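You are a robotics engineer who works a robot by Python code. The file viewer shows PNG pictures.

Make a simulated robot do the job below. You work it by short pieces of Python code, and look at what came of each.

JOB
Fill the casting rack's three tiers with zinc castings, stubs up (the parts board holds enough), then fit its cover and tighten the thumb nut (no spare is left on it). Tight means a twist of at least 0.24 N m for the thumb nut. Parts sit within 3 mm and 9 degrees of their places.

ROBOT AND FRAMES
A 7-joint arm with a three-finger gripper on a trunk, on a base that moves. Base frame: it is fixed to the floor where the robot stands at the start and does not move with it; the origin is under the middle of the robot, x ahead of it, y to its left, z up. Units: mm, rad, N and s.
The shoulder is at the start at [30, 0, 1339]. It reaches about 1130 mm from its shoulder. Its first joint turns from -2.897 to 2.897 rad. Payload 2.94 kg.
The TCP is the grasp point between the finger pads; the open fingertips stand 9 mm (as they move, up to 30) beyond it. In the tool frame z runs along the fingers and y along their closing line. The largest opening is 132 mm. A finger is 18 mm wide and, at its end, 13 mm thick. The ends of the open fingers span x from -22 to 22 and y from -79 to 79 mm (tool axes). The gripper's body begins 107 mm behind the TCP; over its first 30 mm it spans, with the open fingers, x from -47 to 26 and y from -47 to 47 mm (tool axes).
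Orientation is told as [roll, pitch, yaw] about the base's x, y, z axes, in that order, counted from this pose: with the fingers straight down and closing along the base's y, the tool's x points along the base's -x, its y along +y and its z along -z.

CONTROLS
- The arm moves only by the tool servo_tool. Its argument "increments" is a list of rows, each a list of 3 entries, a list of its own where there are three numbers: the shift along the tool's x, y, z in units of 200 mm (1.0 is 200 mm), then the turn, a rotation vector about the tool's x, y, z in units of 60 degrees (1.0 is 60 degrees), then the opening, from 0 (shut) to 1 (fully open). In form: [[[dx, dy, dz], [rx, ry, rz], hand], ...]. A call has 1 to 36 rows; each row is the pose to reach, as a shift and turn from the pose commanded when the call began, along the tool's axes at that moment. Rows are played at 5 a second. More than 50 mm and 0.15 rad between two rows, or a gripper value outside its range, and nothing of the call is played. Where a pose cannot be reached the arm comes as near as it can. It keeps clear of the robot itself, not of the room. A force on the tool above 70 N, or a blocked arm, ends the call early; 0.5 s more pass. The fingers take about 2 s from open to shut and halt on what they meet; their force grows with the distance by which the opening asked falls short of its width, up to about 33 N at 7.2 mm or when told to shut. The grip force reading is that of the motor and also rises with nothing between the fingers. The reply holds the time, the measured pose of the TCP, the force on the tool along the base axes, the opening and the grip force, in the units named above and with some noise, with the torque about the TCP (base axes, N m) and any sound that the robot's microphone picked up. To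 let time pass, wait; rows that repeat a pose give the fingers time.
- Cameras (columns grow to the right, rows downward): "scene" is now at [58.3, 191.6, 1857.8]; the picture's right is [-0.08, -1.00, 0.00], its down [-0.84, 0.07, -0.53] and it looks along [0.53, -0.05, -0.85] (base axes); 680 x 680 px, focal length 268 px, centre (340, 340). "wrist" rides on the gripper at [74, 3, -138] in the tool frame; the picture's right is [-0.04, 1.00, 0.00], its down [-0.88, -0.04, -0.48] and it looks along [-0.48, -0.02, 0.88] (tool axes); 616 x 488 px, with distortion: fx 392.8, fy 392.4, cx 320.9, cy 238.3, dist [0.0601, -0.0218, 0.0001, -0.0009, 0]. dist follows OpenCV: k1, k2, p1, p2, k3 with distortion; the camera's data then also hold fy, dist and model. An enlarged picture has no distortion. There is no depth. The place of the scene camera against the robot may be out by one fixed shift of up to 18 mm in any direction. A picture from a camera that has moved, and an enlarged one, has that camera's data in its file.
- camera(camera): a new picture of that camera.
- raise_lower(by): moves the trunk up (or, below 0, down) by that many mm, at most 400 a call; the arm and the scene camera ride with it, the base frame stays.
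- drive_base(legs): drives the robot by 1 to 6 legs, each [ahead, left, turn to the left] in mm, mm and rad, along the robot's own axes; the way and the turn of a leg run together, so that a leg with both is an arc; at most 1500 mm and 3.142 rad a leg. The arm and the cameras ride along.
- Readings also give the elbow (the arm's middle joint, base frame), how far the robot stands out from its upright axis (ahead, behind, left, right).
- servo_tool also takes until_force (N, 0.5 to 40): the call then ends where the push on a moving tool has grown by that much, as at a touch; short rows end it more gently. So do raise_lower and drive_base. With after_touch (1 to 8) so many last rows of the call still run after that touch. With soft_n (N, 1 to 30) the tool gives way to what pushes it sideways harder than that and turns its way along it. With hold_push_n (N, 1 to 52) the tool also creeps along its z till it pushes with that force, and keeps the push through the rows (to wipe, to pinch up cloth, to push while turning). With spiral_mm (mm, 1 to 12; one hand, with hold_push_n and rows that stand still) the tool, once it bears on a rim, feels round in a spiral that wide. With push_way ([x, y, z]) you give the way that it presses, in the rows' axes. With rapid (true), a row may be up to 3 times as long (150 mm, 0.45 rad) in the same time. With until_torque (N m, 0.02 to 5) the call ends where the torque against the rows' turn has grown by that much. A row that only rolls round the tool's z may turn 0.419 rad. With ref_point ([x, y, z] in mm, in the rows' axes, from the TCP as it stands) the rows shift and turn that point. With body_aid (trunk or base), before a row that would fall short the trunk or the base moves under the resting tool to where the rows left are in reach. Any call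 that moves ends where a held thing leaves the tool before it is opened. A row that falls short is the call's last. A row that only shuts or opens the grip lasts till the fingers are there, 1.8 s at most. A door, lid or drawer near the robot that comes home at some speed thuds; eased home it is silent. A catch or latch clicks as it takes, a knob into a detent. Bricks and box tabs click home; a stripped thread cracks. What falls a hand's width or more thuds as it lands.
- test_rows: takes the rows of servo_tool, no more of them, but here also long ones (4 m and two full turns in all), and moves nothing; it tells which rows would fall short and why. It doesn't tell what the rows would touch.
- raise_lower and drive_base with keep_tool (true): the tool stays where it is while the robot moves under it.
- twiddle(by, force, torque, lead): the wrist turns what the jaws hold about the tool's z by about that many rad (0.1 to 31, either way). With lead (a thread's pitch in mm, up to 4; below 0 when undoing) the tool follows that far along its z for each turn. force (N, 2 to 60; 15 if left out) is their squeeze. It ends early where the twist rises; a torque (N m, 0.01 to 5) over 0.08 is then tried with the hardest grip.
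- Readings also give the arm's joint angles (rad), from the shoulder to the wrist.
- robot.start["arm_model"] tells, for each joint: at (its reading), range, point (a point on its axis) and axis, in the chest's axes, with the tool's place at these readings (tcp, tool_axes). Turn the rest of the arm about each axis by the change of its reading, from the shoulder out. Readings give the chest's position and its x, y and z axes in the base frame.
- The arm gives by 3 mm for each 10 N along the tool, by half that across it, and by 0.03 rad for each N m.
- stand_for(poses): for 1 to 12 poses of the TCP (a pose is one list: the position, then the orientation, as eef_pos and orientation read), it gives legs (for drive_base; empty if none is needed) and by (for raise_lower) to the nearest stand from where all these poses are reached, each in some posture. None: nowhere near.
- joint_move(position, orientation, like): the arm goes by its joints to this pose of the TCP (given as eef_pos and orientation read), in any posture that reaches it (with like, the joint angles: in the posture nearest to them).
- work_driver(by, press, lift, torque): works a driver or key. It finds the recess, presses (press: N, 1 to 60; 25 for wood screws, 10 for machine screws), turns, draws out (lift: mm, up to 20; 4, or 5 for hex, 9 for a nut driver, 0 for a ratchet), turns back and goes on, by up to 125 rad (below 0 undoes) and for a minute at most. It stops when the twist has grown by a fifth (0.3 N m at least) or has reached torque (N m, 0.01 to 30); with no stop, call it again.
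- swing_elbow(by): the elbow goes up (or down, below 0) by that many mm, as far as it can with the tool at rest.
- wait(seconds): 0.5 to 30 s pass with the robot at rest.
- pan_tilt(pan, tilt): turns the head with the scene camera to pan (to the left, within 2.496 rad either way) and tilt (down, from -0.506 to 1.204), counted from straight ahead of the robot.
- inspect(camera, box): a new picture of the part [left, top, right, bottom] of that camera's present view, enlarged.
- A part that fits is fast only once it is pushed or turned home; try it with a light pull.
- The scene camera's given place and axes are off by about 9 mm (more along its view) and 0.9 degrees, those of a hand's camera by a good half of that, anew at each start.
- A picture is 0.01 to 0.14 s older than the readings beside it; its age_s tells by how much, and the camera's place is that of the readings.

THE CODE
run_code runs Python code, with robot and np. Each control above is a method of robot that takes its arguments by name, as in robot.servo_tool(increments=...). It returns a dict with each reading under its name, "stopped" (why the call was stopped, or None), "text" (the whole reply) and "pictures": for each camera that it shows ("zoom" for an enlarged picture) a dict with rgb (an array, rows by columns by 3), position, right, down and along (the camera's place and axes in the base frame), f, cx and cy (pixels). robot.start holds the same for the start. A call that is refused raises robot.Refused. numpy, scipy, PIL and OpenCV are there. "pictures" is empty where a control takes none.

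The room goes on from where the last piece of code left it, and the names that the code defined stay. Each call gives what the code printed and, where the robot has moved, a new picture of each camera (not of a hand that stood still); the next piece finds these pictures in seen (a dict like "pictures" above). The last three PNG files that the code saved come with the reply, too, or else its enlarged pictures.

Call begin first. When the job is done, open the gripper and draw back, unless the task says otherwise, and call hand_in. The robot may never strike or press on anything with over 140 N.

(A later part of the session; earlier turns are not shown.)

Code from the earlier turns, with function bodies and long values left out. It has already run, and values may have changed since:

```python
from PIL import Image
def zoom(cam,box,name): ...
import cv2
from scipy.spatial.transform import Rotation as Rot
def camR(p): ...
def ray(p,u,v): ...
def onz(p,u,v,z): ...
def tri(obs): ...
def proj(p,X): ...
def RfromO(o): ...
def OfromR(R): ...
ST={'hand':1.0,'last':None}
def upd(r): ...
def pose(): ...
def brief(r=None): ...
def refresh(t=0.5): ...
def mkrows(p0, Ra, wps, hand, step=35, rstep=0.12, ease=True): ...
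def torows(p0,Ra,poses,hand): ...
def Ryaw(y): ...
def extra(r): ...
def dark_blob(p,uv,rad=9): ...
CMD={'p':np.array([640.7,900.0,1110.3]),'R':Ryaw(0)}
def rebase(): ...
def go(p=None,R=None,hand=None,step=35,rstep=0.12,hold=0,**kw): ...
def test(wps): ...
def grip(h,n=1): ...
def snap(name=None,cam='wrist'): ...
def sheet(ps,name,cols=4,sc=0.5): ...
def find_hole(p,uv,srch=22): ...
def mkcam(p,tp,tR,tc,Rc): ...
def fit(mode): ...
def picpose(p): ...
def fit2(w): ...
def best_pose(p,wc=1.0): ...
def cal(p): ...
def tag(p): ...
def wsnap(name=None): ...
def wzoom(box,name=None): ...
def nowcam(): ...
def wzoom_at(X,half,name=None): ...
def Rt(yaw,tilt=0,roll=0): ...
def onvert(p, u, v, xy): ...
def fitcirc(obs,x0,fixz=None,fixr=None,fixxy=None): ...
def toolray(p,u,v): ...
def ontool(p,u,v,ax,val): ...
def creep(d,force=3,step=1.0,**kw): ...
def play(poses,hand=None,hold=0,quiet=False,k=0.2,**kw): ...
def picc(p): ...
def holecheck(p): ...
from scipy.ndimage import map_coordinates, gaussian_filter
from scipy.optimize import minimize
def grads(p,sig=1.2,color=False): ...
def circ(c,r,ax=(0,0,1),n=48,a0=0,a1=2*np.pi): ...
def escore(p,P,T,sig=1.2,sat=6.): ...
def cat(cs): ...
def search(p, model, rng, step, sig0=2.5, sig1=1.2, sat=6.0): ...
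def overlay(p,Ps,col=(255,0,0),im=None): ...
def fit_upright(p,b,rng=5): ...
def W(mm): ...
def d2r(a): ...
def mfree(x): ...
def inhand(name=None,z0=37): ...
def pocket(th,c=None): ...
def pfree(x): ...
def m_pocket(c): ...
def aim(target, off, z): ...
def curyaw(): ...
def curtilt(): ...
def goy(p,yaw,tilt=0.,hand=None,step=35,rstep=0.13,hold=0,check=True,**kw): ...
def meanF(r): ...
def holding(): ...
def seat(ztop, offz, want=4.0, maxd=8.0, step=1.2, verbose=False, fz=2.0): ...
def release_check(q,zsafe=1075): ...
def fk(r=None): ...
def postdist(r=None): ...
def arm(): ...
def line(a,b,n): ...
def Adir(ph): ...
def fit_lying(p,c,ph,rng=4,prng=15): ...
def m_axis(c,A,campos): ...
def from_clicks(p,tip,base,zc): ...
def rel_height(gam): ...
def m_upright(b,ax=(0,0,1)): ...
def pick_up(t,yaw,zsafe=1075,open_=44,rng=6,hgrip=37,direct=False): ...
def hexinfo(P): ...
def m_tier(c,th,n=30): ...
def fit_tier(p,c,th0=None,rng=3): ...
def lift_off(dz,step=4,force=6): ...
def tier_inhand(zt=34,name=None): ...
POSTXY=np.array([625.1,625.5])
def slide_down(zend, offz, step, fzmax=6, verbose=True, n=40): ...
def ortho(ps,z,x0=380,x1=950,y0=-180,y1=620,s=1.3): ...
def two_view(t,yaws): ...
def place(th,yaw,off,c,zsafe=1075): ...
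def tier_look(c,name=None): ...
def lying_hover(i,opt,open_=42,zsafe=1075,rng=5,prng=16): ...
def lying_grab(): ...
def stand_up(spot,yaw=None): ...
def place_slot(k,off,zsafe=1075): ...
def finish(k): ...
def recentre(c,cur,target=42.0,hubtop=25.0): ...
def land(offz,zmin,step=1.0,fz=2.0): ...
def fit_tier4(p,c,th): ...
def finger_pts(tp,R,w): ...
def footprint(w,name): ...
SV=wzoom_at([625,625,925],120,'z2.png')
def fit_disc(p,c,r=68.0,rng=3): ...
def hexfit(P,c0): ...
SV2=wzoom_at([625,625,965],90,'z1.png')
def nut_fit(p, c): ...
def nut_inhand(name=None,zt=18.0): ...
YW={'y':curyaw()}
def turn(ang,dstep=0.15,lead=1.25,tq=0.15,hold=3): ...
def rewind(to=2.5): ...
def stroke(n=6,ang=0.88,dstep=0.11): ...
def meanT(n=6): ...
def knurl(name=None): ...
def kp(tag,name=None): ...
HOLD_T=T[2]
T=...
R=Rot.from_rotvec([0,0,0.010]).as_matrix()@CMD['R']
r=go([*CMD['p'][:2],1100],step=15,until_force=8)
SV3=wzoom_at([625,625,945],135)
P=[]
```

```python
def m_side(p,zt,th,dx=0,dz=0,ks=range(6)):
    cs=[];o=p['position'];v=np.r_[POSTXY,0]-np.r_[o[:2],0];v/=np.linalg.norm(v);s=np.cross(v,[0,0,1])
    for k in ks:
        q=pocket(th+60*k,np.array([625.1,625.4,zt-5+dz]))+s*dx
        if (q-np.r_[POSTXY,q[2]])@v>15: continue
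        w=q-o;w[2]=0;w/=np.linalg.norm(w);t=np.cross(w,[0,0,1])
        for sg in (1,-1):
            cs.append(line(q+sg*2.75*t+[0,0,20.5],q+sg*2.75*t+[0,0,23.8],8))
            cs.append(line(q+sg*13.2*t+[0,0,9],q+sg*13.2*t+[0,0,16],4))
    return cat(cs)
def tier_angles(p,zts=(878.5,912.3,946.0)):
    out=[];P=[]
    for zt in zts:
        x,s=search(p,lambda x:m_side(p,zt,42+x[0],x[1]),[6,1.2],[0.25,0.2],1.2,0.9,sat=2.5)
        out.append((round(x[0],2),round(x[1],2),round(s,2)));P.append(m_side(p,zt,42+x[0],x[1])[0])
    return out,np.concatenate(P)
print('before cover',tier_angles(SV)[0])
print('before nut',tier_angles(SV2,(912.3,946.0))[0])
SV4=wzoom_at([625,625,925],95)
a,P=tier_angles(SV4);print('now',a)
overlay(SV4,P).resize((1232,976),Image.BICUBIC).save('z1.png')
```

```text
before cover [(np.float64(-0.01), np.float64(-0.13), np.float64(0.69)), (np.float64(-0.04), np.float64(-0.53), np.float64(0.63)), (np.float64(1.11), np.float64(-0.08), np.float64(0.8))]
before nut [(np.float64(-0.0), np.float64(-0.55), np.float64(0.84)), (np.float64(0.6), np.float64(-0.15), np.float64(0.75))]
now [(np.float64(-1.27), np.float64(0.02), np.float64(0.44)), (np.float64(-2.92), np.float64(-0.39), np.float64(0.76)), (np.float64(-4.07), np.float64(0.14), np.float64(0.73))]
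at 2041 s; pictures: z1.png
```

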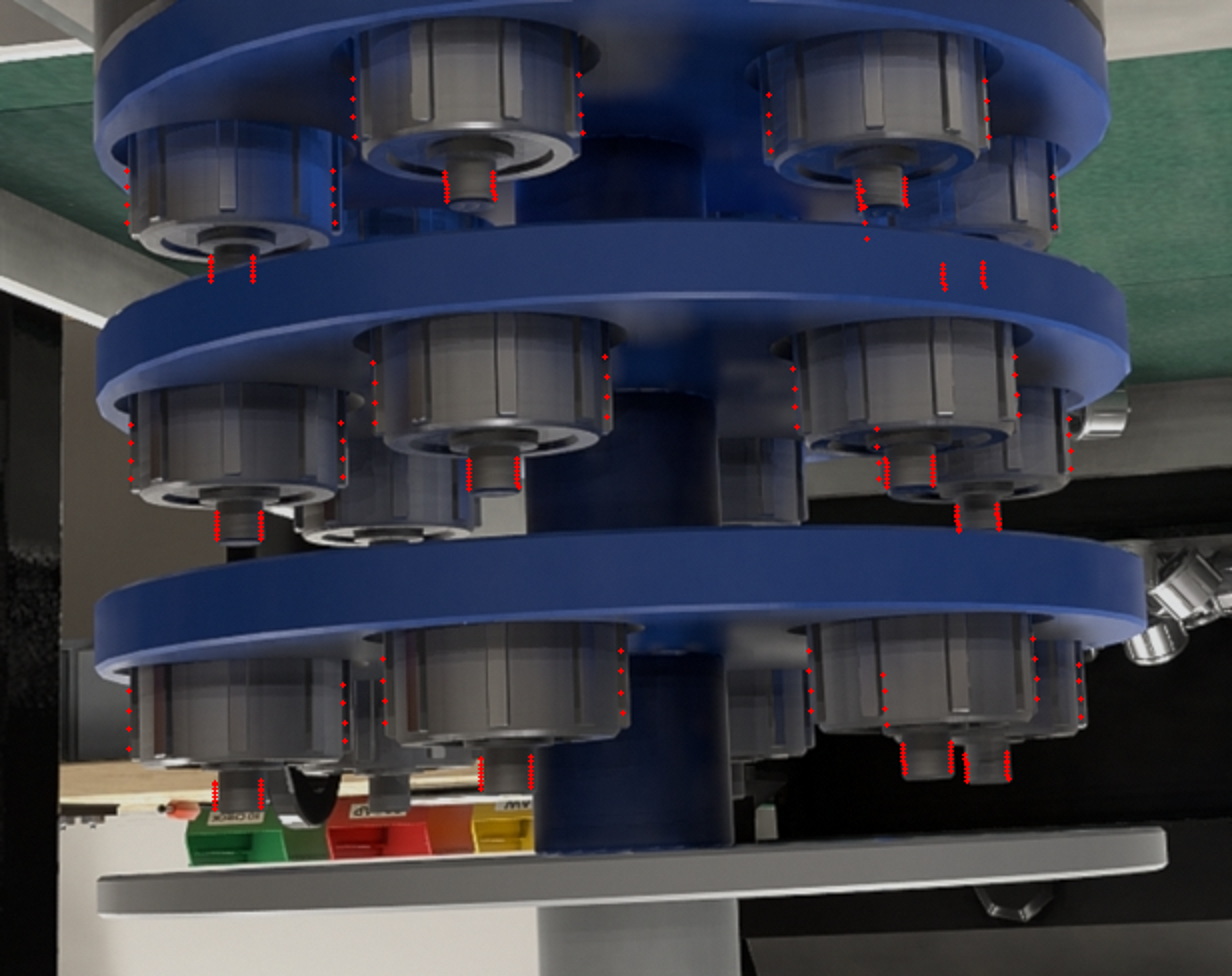

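```python
goy([670,830,1070],-1.6,0.4);goy([680,800,1100],-1.3,0.0)
goy([625.2,625.6,1100],-0.25,0.0,hand=W(92));arm()
r=goy([625.2,625.6,1015],-0.25,0.0,step=15,hold=2,until_force=4);assert not r['stopped']
NT=np.array([625.1,625.6,1020.0])
def knurl_w(name=None):
    z=wzoom_at(NT,72)
    def mod(x):
        t=np.linspace(0,2*np.pi,288,endpoint=False)
        rr=14.75+x[3]+0.45*(2*np.abs(((t*36/(2*np.pi)+x[2])%1)-0.5)*2-1)
        P=NT+[x[0],x[1],0]+np.stack([rr*np.cos(t),rr*np.sin(t),0*t],1);T=np.roll(P,-1,0)-np.roll(P,1,0)
        return P,T/np.linalg.norm(T,axis=1)[:,None]
    x,s=search(z,lambda x:mod([x[0],x[1],x[2]+0.5,0]),[2.4,2.4,0.5],[0.3,0.3,0.125],1.5,1.0,sat=3)
    x0=np.array([x[0],x[1],x[2]+0.5,0]);o=minimize(lambda x:-escore(z,*mod(x),1.0,3),x0,method='Nelder-Mead',options=dict(initial_simplex=x0+np.vstack([np.zeros(4),np.diag([.1,.1,.06,.1])]),xatol=1e-3))
    if name: overlay(z,mod(o.x)[0]).save(name)
    return round((-o.x[2]*10)%10,2),round(-o.fun,2),o.x[:2]
print('knurl',knurl_w('z1.png'))
r=creep([0,0,-22],3,0.8,k=0,quiet=True);print(brief());assert r['stopped']
ZT=CMD['p'][2];print('knurl',knurl_w())
zc0=zoom('scene',[345,330,405,390],'z2.png')
```

```text
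q [0.208, -0.093, 0.632, 2.063, 0.007, 0.534, 0.035] elbow [379.2, 675.0, 1700.8] chest z 1309.5 post dist 493
knurl (np.float64(5.67), np.float64(1.0), array([ 1.88, -0.4 ]))
t2056.0 p[624.8, 627.4, 1002.7] o[0.001, 0.0, -0.246] F[0.7, 0.3, 1.9] T[-0.03, -0.03, 0.0] w92.1 gf0.3 stop=stopped in row 17: the force on the tool changed by as much as was asked; the commanded pose now lies on the row's line, as far along as the tool got
knurl (np.float64(5.78), np.float64(0.89), array([ 0.82, -0.18]))
at 2056 s; pictures: scene, wrist, z1.png, z2.png
```

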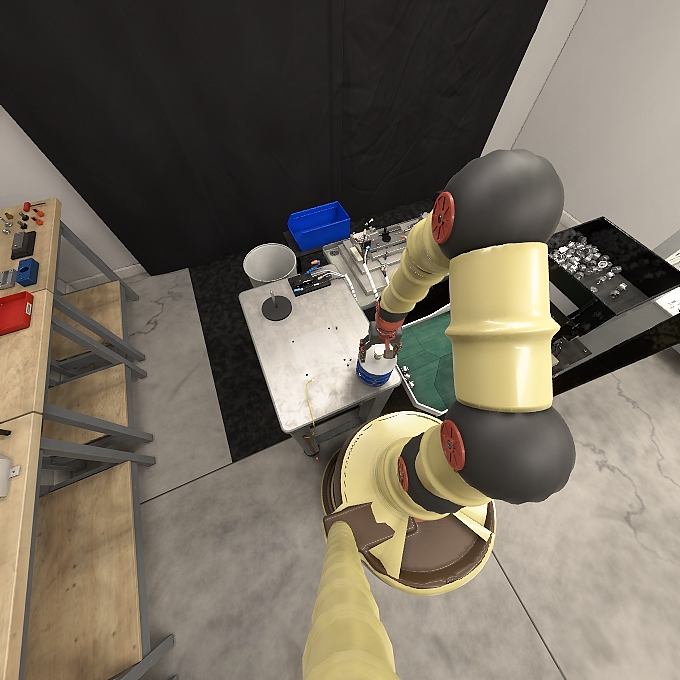

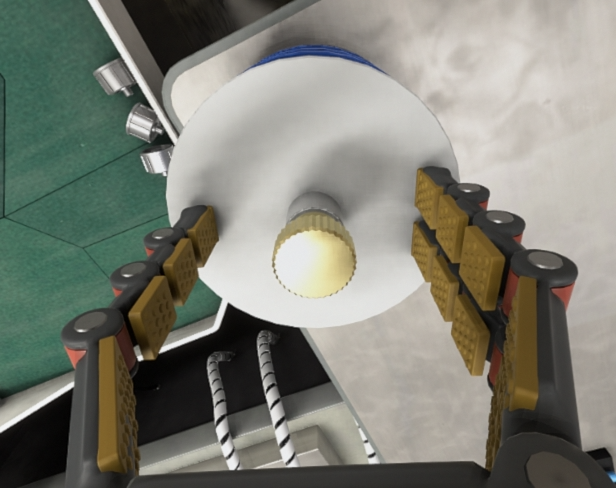

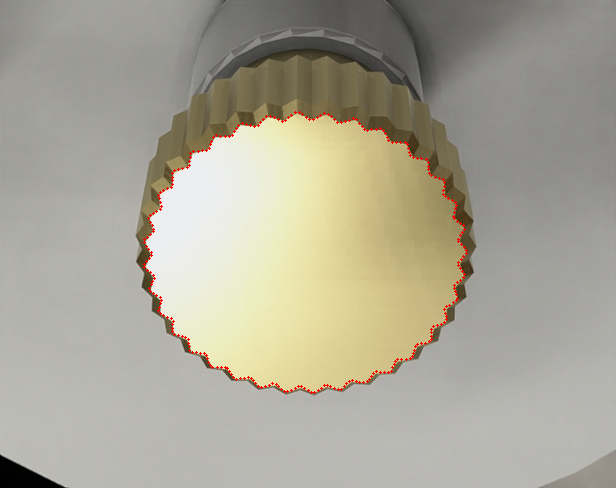

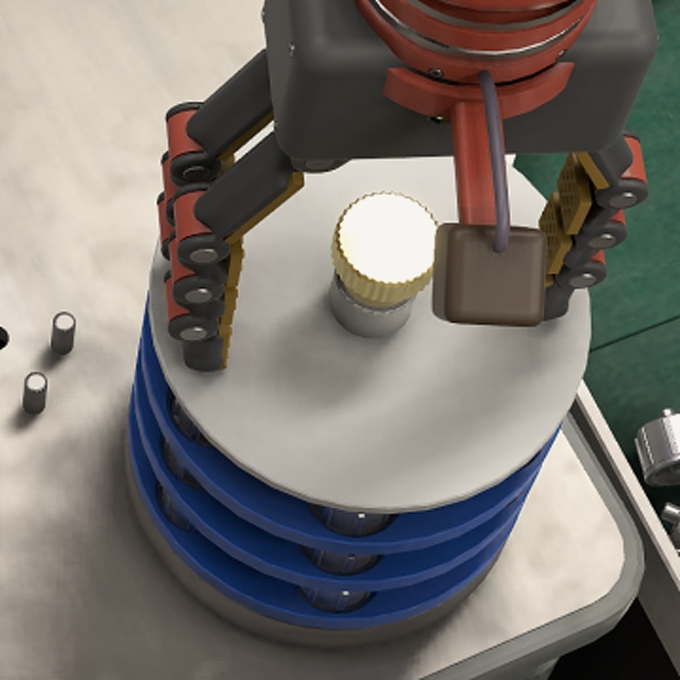

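```python
def shift_of(a,b,box,m=16):
    g=lambda p:cv2.GaussianBlur(p['rgb'].astype(np.float32),(0,0),1.0)
    x0,y0,x1,y1=box;t=g(a)[y0:y1,x0:x1];im=g(b)[y0-4:y1+4,x0-m:x1+m]
    c=cv2.matchTemplate(im,t,cv2.TM_CCOEFF_NORMED);j,i=np.unravel_index(c.argmax(),c.shape)
    d=0.5*(c[j,i-1]-c[j,i+1])/(c[j,i-1]-2*c[j,i]+c[j,i+1]) if 0<i<c.shape[1]-1 else 0
    return i-m+d
def tiers_moved(name='z2.png'):
    z=zoom('scene',[345,330,405,390],name);ref=shift_of(zc0,z,(20,305,85,420),8)
    return np.array([shift_of(zc0,z,b)-ref for b in ((296,590,380,612),(298,552,386,574),(308,514,396,536))])/3.0/50*57.3
for i in range(6):
    r=play([(CMD['p']+[0,0,-0.9],CMD['R'])],hold=3,k=0);F=meanF(r);print(F,r['wrist_torque'],r['grip_width'])
    if F[2]>14: break
print('pressed: tiers',tiers_moved(),'knurl',knurl_w()[:2])
K0=5.75;tot=0
for i in range(8):
    da=d2r(0.5);R00=CMD['R']
    r=play([(CMD['p'],Rot.from_rotvec([0,0,da*t]).as_matrix()@R00) for t in (0.33,0.67,1)],hold=2,k=0);tot+=0.5
    T,F=meanT(3);k=knurl_w('z1.png');tm=tiers_moved();print('%.1f deg'%tot,'Tz %.2f'%T[2],F,'tiers',tm,'knurl',k[:2])
    if abs(k[0]-K0)>0.8 or abs(T[2])>0.8 or tm[2]>3.5: break
```

```text
[0.73 0.37 1.47] [-0.1, -0.01, 0.01] 92.1
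[-0.23 -0.61  3.84] [-0.05, 0.02, -0.03] 92.3
[-0.35  0.5   6.79] [-0.06, 0.06, 0.08] 92.3
[-1.27  0.52  9.52] [-0.08, 0.07, 0.03] 93.0
  OFF [-0.68  1.98  4.2 ] [ 0.83 -0.21  5.72]
[-2.25 -0.65 12.62] [-0.04, 0.06, 0.01] 93.2
  OFF [-0.78  1.58  4.9 ] [ 2.77 -0.7   5.72]
[-2.78 -0.4  15.17] [-0.03, 0.07, 0.09] 93.2
pressed: tiers [-0.42 -0.23  0.06] knurl (np.float64(6.01), np.float64(0.88))
  OFF [-0.58  1.98  4.9 ] [-1.84  1.48 -0.01]
0.5 deg Tz -0.07 [-3.03 -0.37 15.5 ] tiers [-0.64 -0.07  0.19] knurl (np.float64(5.74), np.float64(0.91))
  OFF [-0.48  1.68  5.  ] [ 0.84 -0.2  -2.73]
1.0 deg Tz -0.10 [-2.7  -0.17 15.03] tiers [-0.37  0.04  0.48] knurl (np.float64(6.0), np.float64(0.87))
  OFF [-0.48  1.58  4.9 ] [ 2.04  0.56 -4.46]
1.5 deg Tz -0.02 [-2.5   0.17 14.57] tiers [-0.37  0.37  1.07] knurl (np.float64(6.87), np.float64(0.87))
at 2069 s; pictures: scene, wrist, z1.png, z2.png
```

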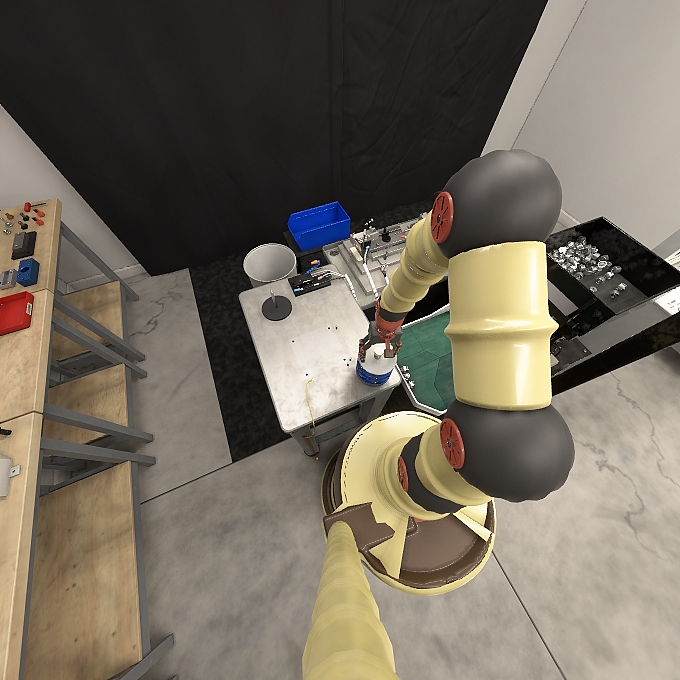

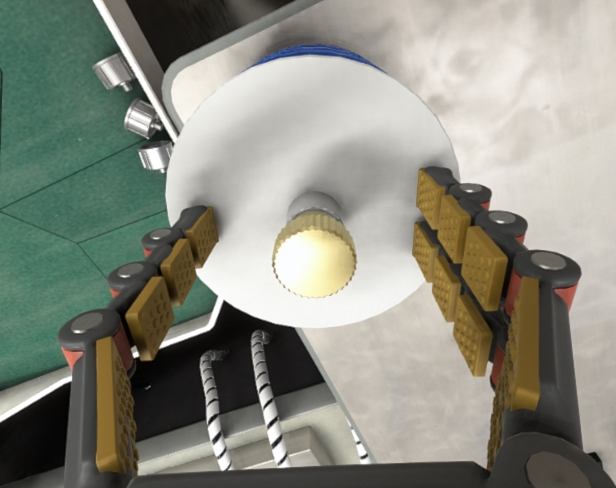

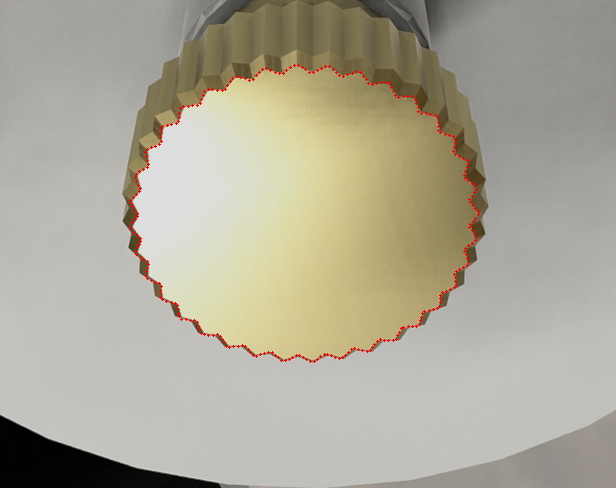

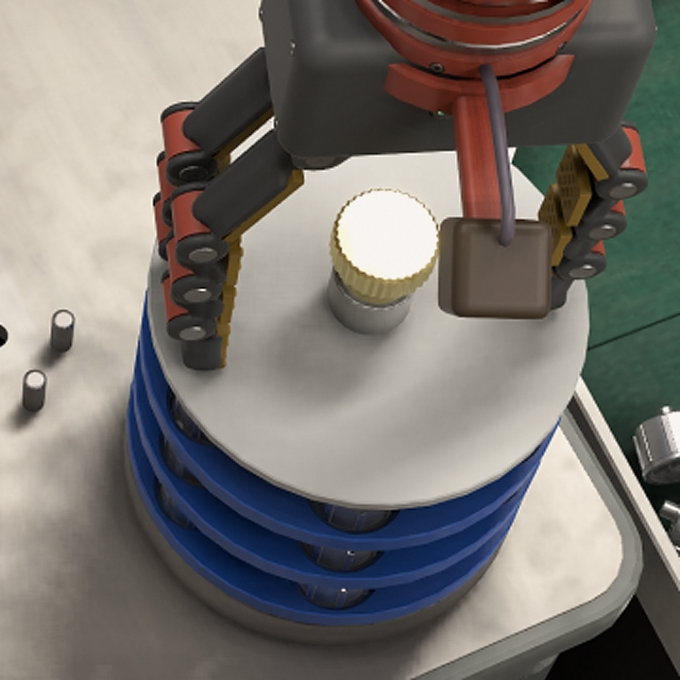

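```python
r=play([(CMD['p']+[0,0,d],CMD['R']) for d in (1.5,3,4.5,6,8,12)],hold=2,k=0)
print('released: knurl',knurl_w()[:2],'tiers',tiers_moved())
go([625.2,625.6,1037.5],Rt(-0.25),step=10,hand=W(60))
goy([625.2,625.6,1037.5],-2.7,0,hand=W(42),hold=2);YW['y']=-2.7
for i in range(2):
    o_,s=nut_inhand(zt=17.0);print('open',o_,round(s,2))
    if np.linalg.norm(o_[:2])<0.45: break
    go(CMD['p']+CMD['R']@np.array([o_[0],o_[1],0])*0.6,hold=2,k=0)
r=grip(0.0,4);print(brief(),meanF(r));NOFF=np.zeros(3);kp('start')
def balance():
    F=meanF(play([(CMD['p'],CMD['R'])],hold=3,k=0));mv=np.zeros(3)
    if np.linalg.norm(F[:2])>2: mv[:2]=F[:2]/8
    if abs(F[2])>2.5: mv[2]=F[2]/4
    if mv.any(): play([(CMD['p']+mv,CMD['R'])],k=0)
for ang,ds in [(-0.04,0.004)]*5+[(-0.2,0.01)]*2+[(-0.5,0.025)]*9:
    r=turn(ang,dstep=ds,tq=0.55,hold=2)
    T,F=meanT(4);k=knurl();print('   standing Tz %.3f'%T[2],'knurl in hand %.2f room %.2f'%k[:2],[e for e in extra(r) if 'heard' in e])
    if r['stopped']: break
    balance()
print('tiers',tiers_moved())
```

```text
STOPPED stopped in row 6: the held thing left the tool; the commanded pose is now the measured one
released: knurl (np.float64(6.92), np.float64(0.96)) tiers [-0.11  0.46  0.85]
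open [-0.24 -0.18 17.  ] 0.89
t2079.3 p[625.0, 626.0, 1036.7] o[-0.004, 0.003, -2.7] F[0.5, -1.9, -2.6] T[-0.02, -0.02, 0.01] w30.8 gf33.5 stop=None [ 0.13 -0.96 -0.22]
start: knurl in hand 1.81, in room 7.14, yaw -154.67, score 0.99
yaw -2.66 nut bottom 992.6 (cmd 993.4) [-0.17 -2.24  0.06] [0.02, -0.02, -0.04] w 30.8 2.45
   standing Tz 0.025 knurl in hand 1.71 room 9.19 []
yaw -2.62 nut bottom 992.6 (cmd 993.4) [-1.26 -3.99 -0.25] [-0.06, 0.0, -0.03] w 30.8 2.419
   standing Tz 0.013 knurl in hand 1.72 room 1.72 []
yaw -2.58 nut bottom 992.6 (cmd 993.4) [ 1.49 -2.57 -0.88] [0.0, -0.01, 0.0] w 30.8 2.384
   standing Tz -0.010 knurl in hand 1.68 room 3.63 []
yaw -2.54 nut bottom 992.7 (cmd 993.4) [0.82 0.69 0.  ] [-0.01, -0.03, -0.01] w 30.8 2.337
   standing Tz 0.005 knurl in hand 1.68 room 6.21 []
yaw -2.50 nut bottom 992.7 (cmd 993.4) [-0.48 -1.68 -0.13] [-0.05, -0.01, -0.01] w 30.8 2.307
   standing Tz 0.035 knurl in hand 1.70 room 8.29 []
yaw -2.30 nut bottom 992.7 (cmd 993.5) [0.87 1.2  0.13] [0.0, -0.06, -0.03] w 30.8 2.103
   standing Tz 0.010 knurl in hand 1.13 room 9.24 []
yaw -2.10 nut bottom 992.7 (cmd 993.5) [ 0.88  0.91 -2.74] [-0.01, -0.02, -0.02] w 30.8 1.904
   standing Tz -0.030 knurl in hand 0.94 room 0.34 []
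yaw -1.60 nut bottom 992.8 (cmd 992.8) [ 1.16  1.19 -0.11] [0.04, -0.04, -0.12] w 30.8 1.403
   standing Tz 0.013 knurl in hand 0.77 room 8.88 []
yaw -1.10 nut bottom 993.3 (cmd 992.9) [ 3.29  0.56 -0.36] [0.0, -0.01, -0.08] w 30.8 0.899
   standing Tz -0.032 knurl in hand 0.78 room 7.62 []
yaw -0.60 nut bottom 993.3 (cmd 993.0) [ 1.55  1.06 -0.32] [0.02, -0.03, -0.1] w 30.8 0.391
   standing Tz -0.035 knurl in hand 0.77 room 6.22 []
yaw -0.10 nut bottom 993.4 (cmd 993.1) [2.02 3.63 0.41] [0.06, -0.01, -0.07] w 30.8 -0.112
   standing Tz -0.033 knurl in hand 0.79 room 4.94 []
yaw 0.40 nut bottom 993.2 (cmd 993.2) [ 1.13  0.93 -0.1 ] [0.0, 0.0, -0.05] w 30.8 -0.611
   standing Tz -0.030 knurl in hand 0.73 room 3.40 []
yaw 0.90 nut bottom 993.3 (cmd 993.3) [1.5  3.46 0.1 ] [0.05, -0.03, -0.03] w 30.8 -1.117
   standing Tz -0.025 knurl in hand 0.74 room 2.22 []
yaw 1.40 nut bottom 993.4 (cmd 993.4) [-0.2   1.05 -0.17] [0.1, 0.25, 0.0] w 30.8 -1.607
   standing Tz -0.020 knurl in hand 0.73 room 0.72 []
yaw 1.90 nut bottom 994.5 (cmd 993.5) [-2.44  1.61 -0.47] [0.02, -0.07, -0.01] w 30.8 -2.105
   standing Tz -0.013 knurl in hand 0.75 room 9.71 []
yaw 2.40 nut bottom 994.6 (cmd 993.6) [-2.58  1.73 -0.08] [0.0, -0.01, -0.01] w 30.8 -2.602
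   standing Tz -0.030 knurl in hand 0.77 room 8.20 []
tiers [-0.01  4.87  6.05]
at 2201 s; pictures: scene, wrist, z2.png
```

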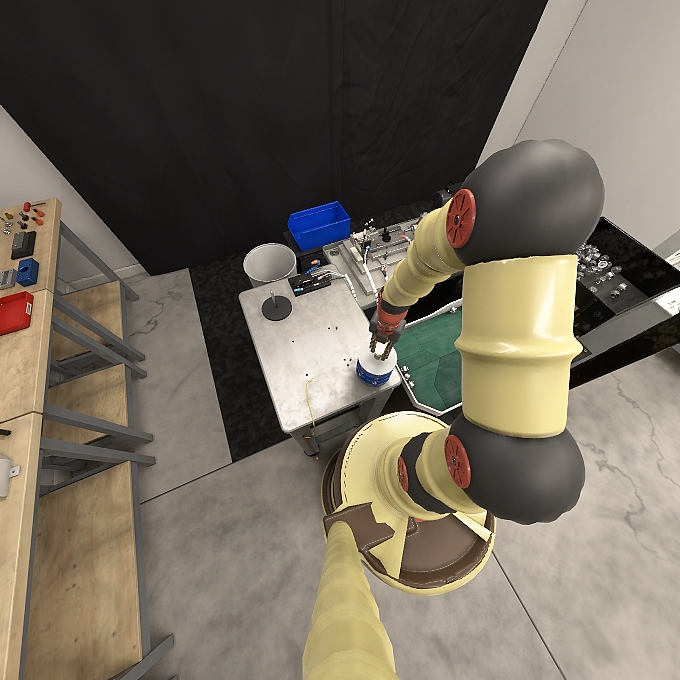

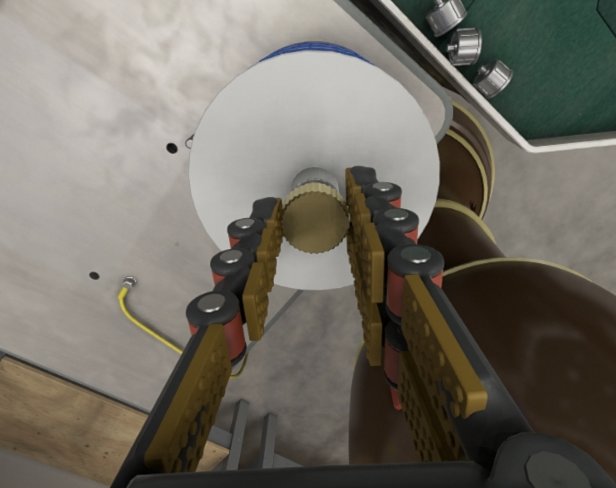

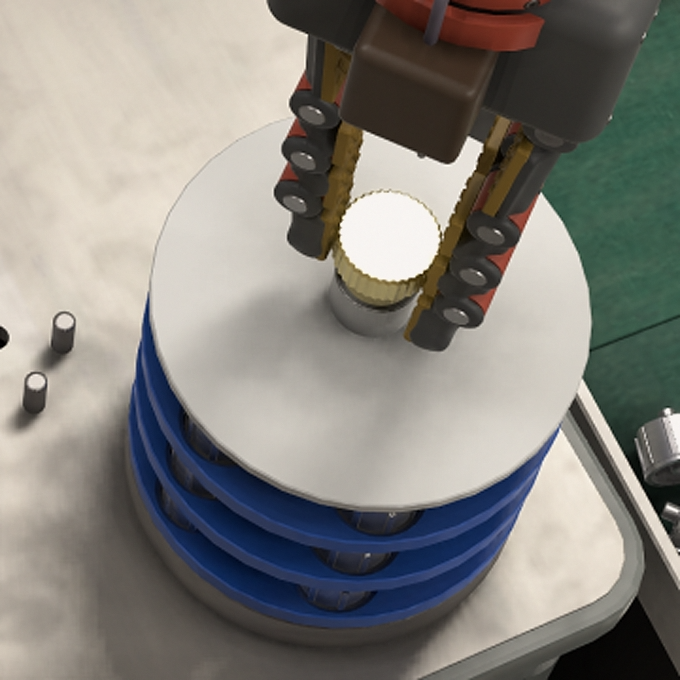

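```python
grip(W(42),2)
ctr=CMD['p'].copy();y0=YW['y'];to=-1.6;n=int(np.ceil(abs(to-y0)/0.3));R00=CMD['R']
play([(ctr,Rot.from_rotvec([0,0,(to-y0)*i/n]).as_matrix()@R00) for i in range(1,n+1)],hold=2,k=0);YW['y']=to
r=grip(W(25),3);balance()
for i in range(3):
    r=turn(-0.9,dstep=0.06,tq=0.2,hold=2)
    if r['stopped']: break
    balance()
grip(W(50),3)
r=go([*CMD['p'][:2],1100],step=15,until_force=8);assert not r['stopped']
def side_look(name=None):
    goy([670,800,1100],-1.5,0.0,hand=W(120));goy([670,830,1070],-1.6,0.4);goy([655,800,945],-1.65,0.9,hold=1)
    z=wzoom_at([625,625,925],95);a,P=tier_angles(z);print('tier turn, shift, score:',[tuple(map(float,t)) for t in a])
    zz=wzoom_at([625,625,945],135)
    P=[circ(pocket(42+60*k,np.array([625.1,625.4,zt-5+24.5])),2.7,n=10)[0] for zt in (878.5,912.5,946.5) for k in range(6)]
    if name: overlay(zz,np.concatenate(P)).resize((924,732),Image.BICUBIC).save(name)
    zn=wzoom_at([625,625,1000],40)
    goy([670,830,1070],-1.6,0.4);goy([680,800,1100],-1.3,0.0)
    return a,zz,zn
a,zz,zn=side_look('z1.png');Image.fromarray(zn['rgb']).save('z3.png')
goy([625.2,625.6,1100],-0.25,0.0,hand=W(92),hold=1)
print('scene measure',tiers_moved('tmp.png'));import os;os.remove('tmp.png')
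```

```text
yaw -0.70 nut bottom 994.2 (cmd 993.8) [-3.83 -1.28  1.99] [-0.03, 0.09, -0.06] w 31.0 0.501
yaw 0.20 nut bottom 994.3 (cmd 993.9) [-0.97 -2.18  1.49] [0.01, 0.0, -0.04] w 31.0 -0.396
yaw 1.10 nut bottom 993.6 (cmd 994.1) [ 1.62 -2.75  0.48] [0.02, 0.01, -0.04] w 31.0 -1.306
tier turn, shift, score: [(-0.01, -0.62, 0.45), (1.54, -0.39, 0.72), (4.05, -0.12, 0.74)]
scene measure [0.06 5.12 6.17]
at 2244 s; pictures: scene, wrist, z1.png, z3.png
```

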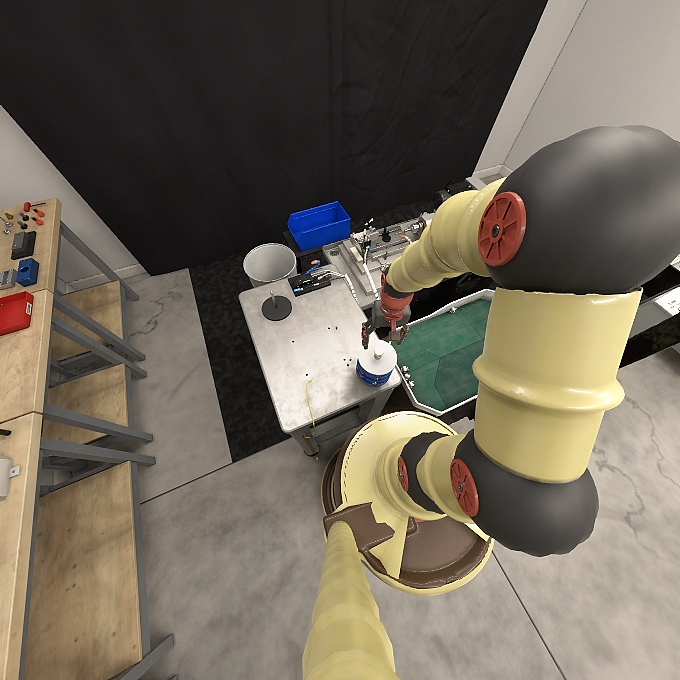

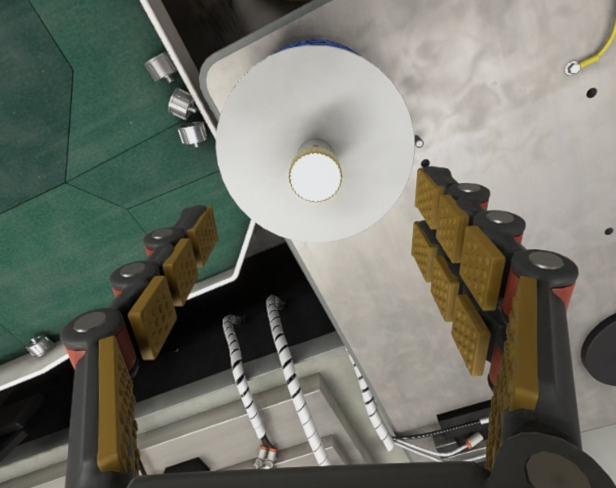

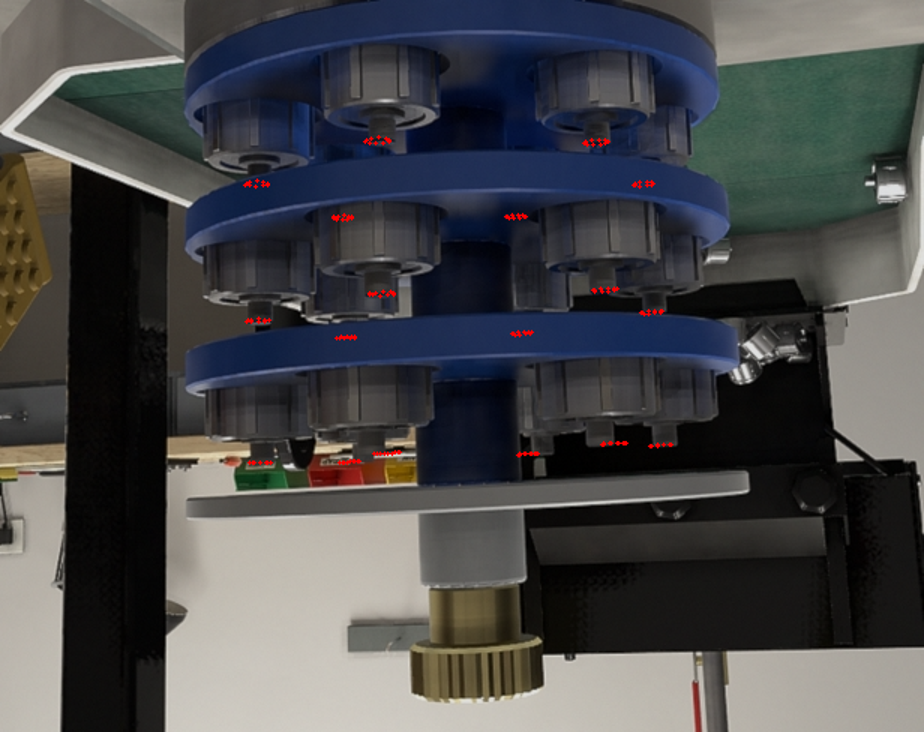

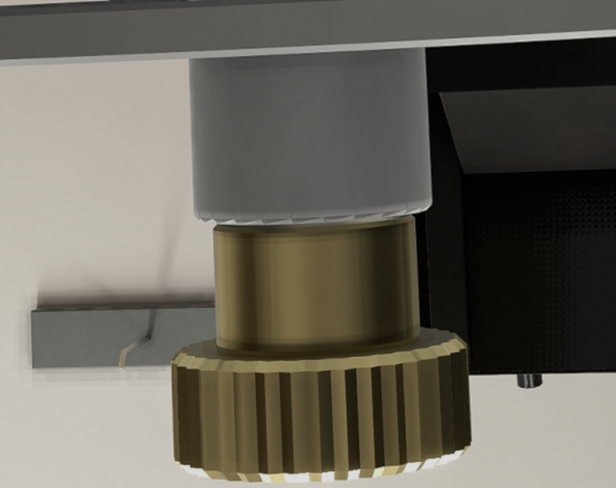

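```python
def cover_phase(name=None):
    c=np.array([625.1,625.5,978.5]);v=(nowcam()['position']-c)[:2];a0=np.arctan2(v[1],v[0])
    out=[]
    # facets of the rim, from its near arc
    z=wzoom_at(c+66*np.array([np.cos(a0),np.sin(a0),0]),120,name)
    g=cv2.GaussianBlur(z['rgb'][...,0].astype(np.float32),(0,0),0.8)
    A=a0+d2r(np.arange(-24,24,0.1));Rr=np.arange(63,72,0.04)
    P=c+np.stack([np.outer(np.cos(A),Rr),np.outer(np.sin(A),Rr),np.zeros((len(A),len(Rr)))],-1)
    uv=proj(z,P.reshape(-1,3));I=map_coordinates(g,[uv[:,1],uv[:,0]],order=1).reshape(len(A),len(Rr))
    D=-np.gradient(gaussian_filter(I,(1,1.5)),axis=1);j=D.argmax(1);e=[]
    for i,jj in enumerate(j):
        lo,hi=max(jj-6,0),min(jj+7,len(Rr));w=np.clip(D[i,lo:hi],0,None)**2;e.append((w*Rr[lo:hi]).sum()/(w.sum()+1e-9))
    e=np.array(e);t=A-a0;res=e-np.polyval(np.polyfit(t,e,3),t);res=np.clip(res,-0.3,0.3)
    amp={n:(res*np.exp(-1j*n*A)).mean() for n in (32,36,40,44,48,56,64)}
    n=max(amp,key=lambda k:abs(amp[k]))
    return n,round(float((-np.degrees(np.angle(amp[n]))/n)%(360/n)),2),round(2*abs(amp[n]),3)
def tiers_moved(name=None):
    z=robot.inspect(camera='scene',box=[345,330,405,390])['pictures']['zoom']
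    if name: Image.fromarray(z['rgb']).save(name)
    ref=shift_of(zc0,z,(20,305,85,420),8)
    return np.array([shift_of(zc0,z,b,28)-ref for b in ((296,590,380,612),(298,552,386,574),(308,514,396,536))])/3.0/50*57.3
r=goy([625.2,625.6,1008],-0.25,0.0,step=15,hold=2,until_force=4);assert not r['stopped']
print('cover',cover_phase('z1.png'),'tiers',tiers_moved())
for i in range(16):
    r=play([(CMD['p']+[0,0,-0.45],CMD['R'])],hold=5,k=0);F=meanF(r)
    if F[2]>1.2: break
print(brief(),F,'cover',cover_phase(),'tiers',tiers_moved())
assert F[2]>1.2
R00=CMD['R'];r=play([(CMD['p'],Rot.from_rotvec([0,0,d2r(-2.5)]).as_matrix()@R00)],hold=4,k=0)
print(brief(),meanF(r),'cover',cover_phase(),'tiers',tiers_moved('z2.png'))
```

```text
cover (36, 7.84, np.float64(0.087)) tiers [-0.01  5.09 10.76]
t2269.1 p[624.9, 624.9, 1002.5] o[-0.003, 0.0, -0.253] F[0.6, -0.3, 2.3] T[0.07, -0.05, 0.02] w92.2 gf0.8 stop=None [0.5  0.24 0.96] cover (36, 7.96, np.float64(0.086)) tiers [ 0.13  4.94 10.71]
Traceback (most recent call last):
  File "code114", line 29, in <module>
    assert F[2]>1.2
           ^^^^^^^^
AssertionError
at 2269 s; pictures: scene, wrist, z1.png
```

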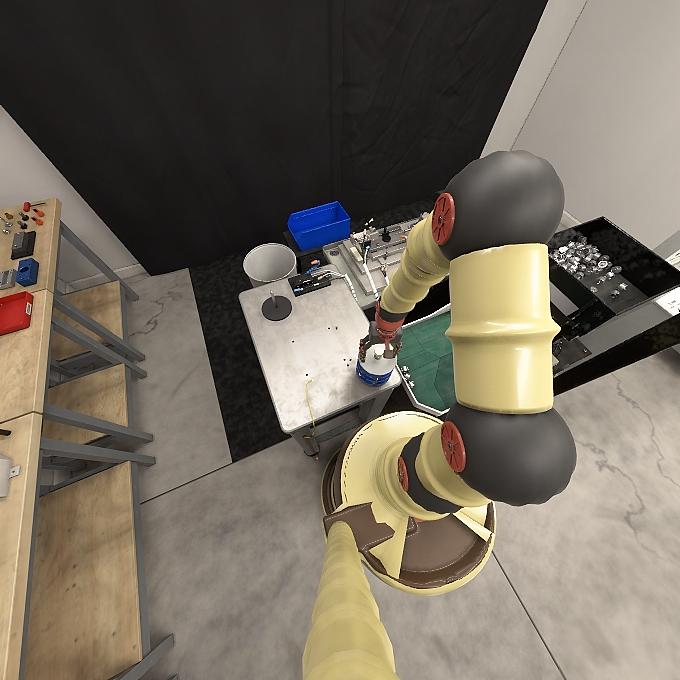

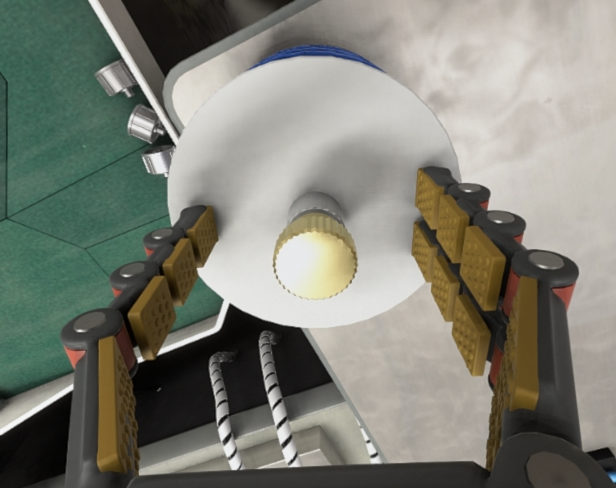

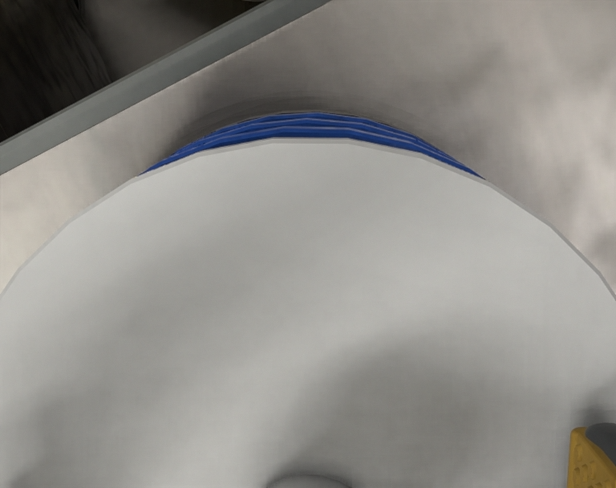

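```python
import inspect as _i
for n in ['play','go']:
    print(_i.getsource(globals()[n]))
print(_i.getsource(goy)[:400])
T,F=meanT(4);print(T,F,brief())
print(cover_phase('z1.png'),tiers_moved('z2.png'))
Image.fromarray(robot.camera(camera='wrist')['pictures']['wrist']['rgb']).save('z3.png')
```

```text
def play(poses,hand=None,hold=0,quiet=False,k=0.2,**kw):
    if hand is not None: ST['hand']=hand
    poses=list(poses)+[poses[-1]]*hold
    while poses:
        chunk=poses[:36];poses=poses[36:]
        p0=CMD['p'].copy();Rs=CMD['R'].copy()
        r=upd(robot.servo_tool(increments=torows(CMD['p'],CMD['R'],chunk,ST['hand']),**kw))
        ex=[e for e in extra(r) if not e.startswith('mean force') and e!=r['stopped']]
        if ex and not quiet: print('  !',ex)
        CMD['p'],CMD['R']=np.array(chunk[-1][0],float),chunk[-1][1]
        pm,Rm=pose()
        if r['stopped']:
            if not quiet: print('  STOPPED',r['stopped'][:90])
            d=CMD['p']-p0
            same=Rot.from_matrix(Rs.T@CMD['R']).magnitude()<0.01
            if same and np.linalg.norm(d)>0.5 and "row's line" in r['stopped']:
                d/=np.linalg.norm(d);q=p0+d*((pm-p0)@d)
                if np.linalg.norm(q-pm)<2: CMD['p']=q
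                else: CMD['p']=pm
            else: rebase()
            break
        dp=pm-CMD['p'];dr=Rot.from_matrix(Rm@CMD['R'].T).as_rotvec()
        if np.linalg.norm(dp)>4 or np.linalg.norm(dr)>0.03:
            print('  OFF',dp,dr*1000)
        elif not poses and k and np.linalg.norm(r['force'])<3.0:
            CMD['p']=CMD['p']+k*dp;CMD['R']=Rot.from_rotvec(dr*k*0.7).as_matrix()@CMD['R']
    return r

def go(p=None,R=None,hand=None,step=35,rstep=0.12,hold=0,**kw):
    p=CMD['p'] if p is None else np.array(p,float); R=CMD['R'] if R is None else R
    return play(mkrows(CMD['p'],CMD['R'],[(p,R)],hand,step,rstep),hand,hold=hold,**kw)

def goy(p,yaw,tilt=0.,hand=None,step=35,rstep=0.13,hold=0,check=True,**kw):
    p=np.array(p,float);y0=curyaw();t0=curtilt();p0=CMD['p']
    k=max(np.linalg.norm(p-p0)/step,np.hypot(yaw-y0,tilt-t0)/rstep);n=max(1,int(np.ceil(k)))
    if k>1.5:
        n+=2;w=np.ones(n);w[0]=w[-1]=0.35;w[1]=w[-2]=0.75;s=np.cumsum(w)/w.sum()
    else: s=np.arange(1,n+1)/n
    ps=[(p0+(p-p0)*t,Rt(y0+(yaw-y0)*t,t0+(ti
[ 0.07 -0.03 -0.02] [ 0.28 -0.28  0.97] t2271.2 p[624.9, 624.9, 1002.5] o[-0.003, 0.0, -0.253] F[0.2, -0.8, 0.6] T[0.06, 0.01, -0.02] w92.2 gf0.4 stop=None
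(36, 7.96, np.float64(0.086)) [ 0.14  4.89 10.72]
at 2271 s; pictures: scene, wrist, z1.png, z2.png, z3.png
```

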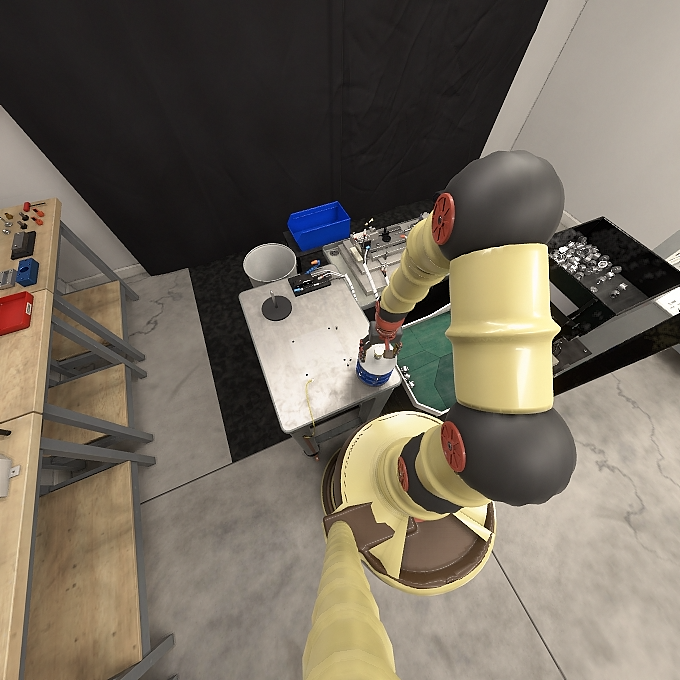

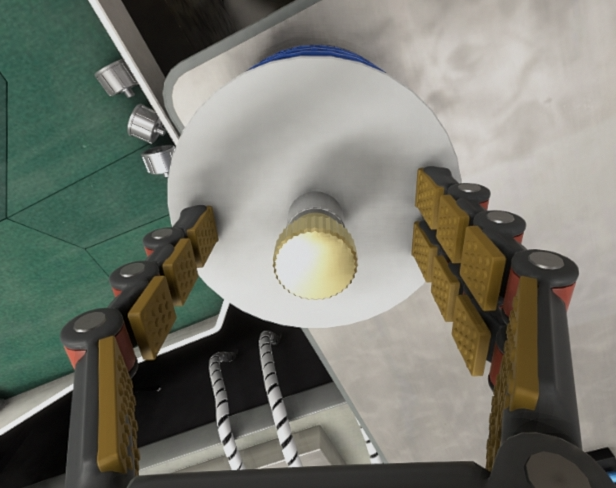

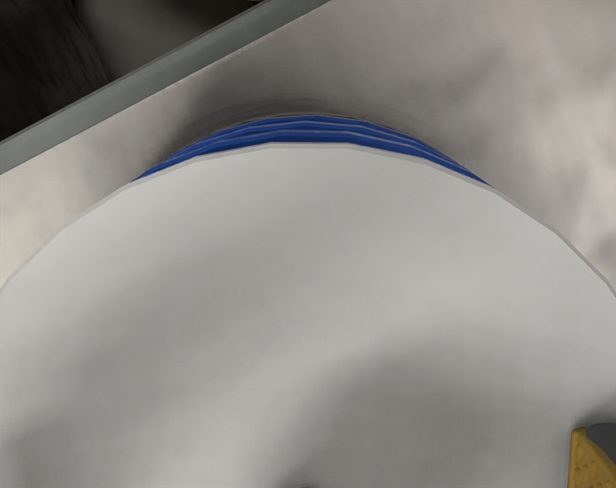

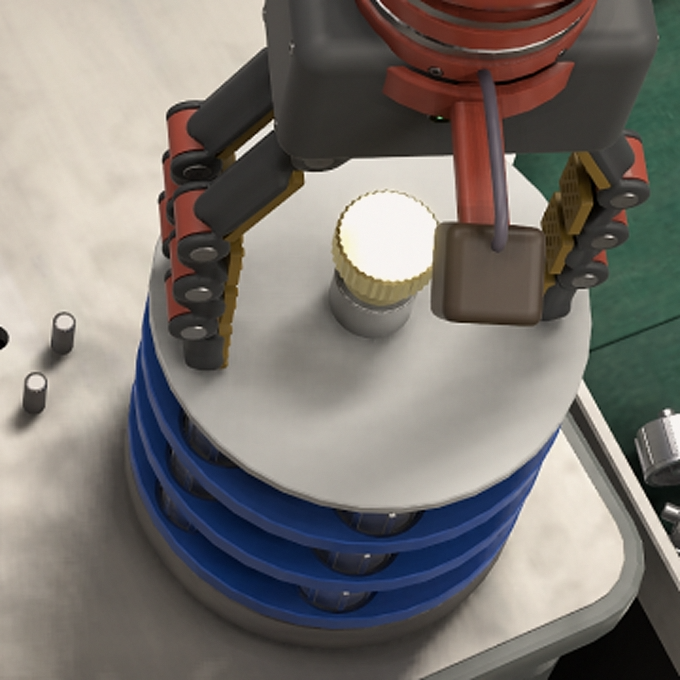

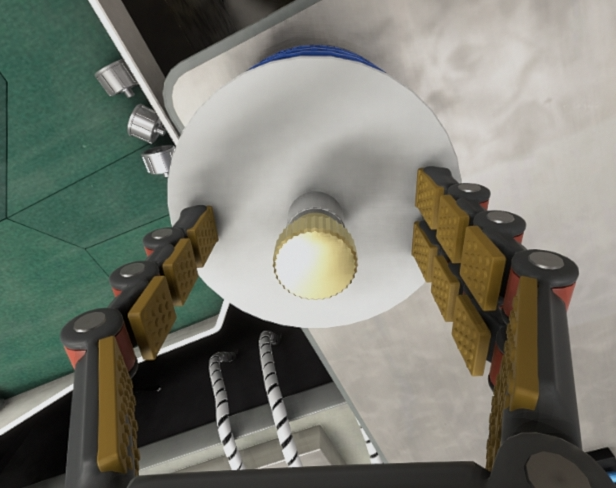

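```python
r=play([(CMD['p']+[0,0,-0.3],CMD['R'])],hold=4,k=0);print(meanF(r),brief())
T,F=meanT(3);print(T,F)
assert F[2]<5
r=play([(CMD['p'],Rot.from_rotvec([0,0,d2r(-2.2)]).as_matrix()@CMD['R'])],hold=4,k=0);print(meanF(r),brief())
print(cover_phase(),cover_phase(),tiers_moved())
```

```text
[-0.05  0.6   3.99] t2272.2 p[624.9, 624.9, 1002.4] o[-0.003, 0.0, -0.253] F[0.0, 0.8, 4.0] T[0.09, -0.04, 0.01] w92.2 gf0.8 stop=None
[ 0.08 -0.   -0.01] [-0.2  1.   3.8]
[-0.11  0.53  4.24] t2274.8 p[624.9, 624.7, 1002.4] o[0.0, 0.0, -0.29] F[0.1, 0.1, 3.9] T[0.07, -0.01, 0.02] w92.2 gf1.0 stop=None
(40, 4.2, np.float64(0.075)) (40, 4.2, np.float64(0.075)) [-0.06  4.68  9.41]
at 2275 s; pictures: scene, wrist, 2337_zoom.png, 2338_zoom.png, 2339_zoom.png
```

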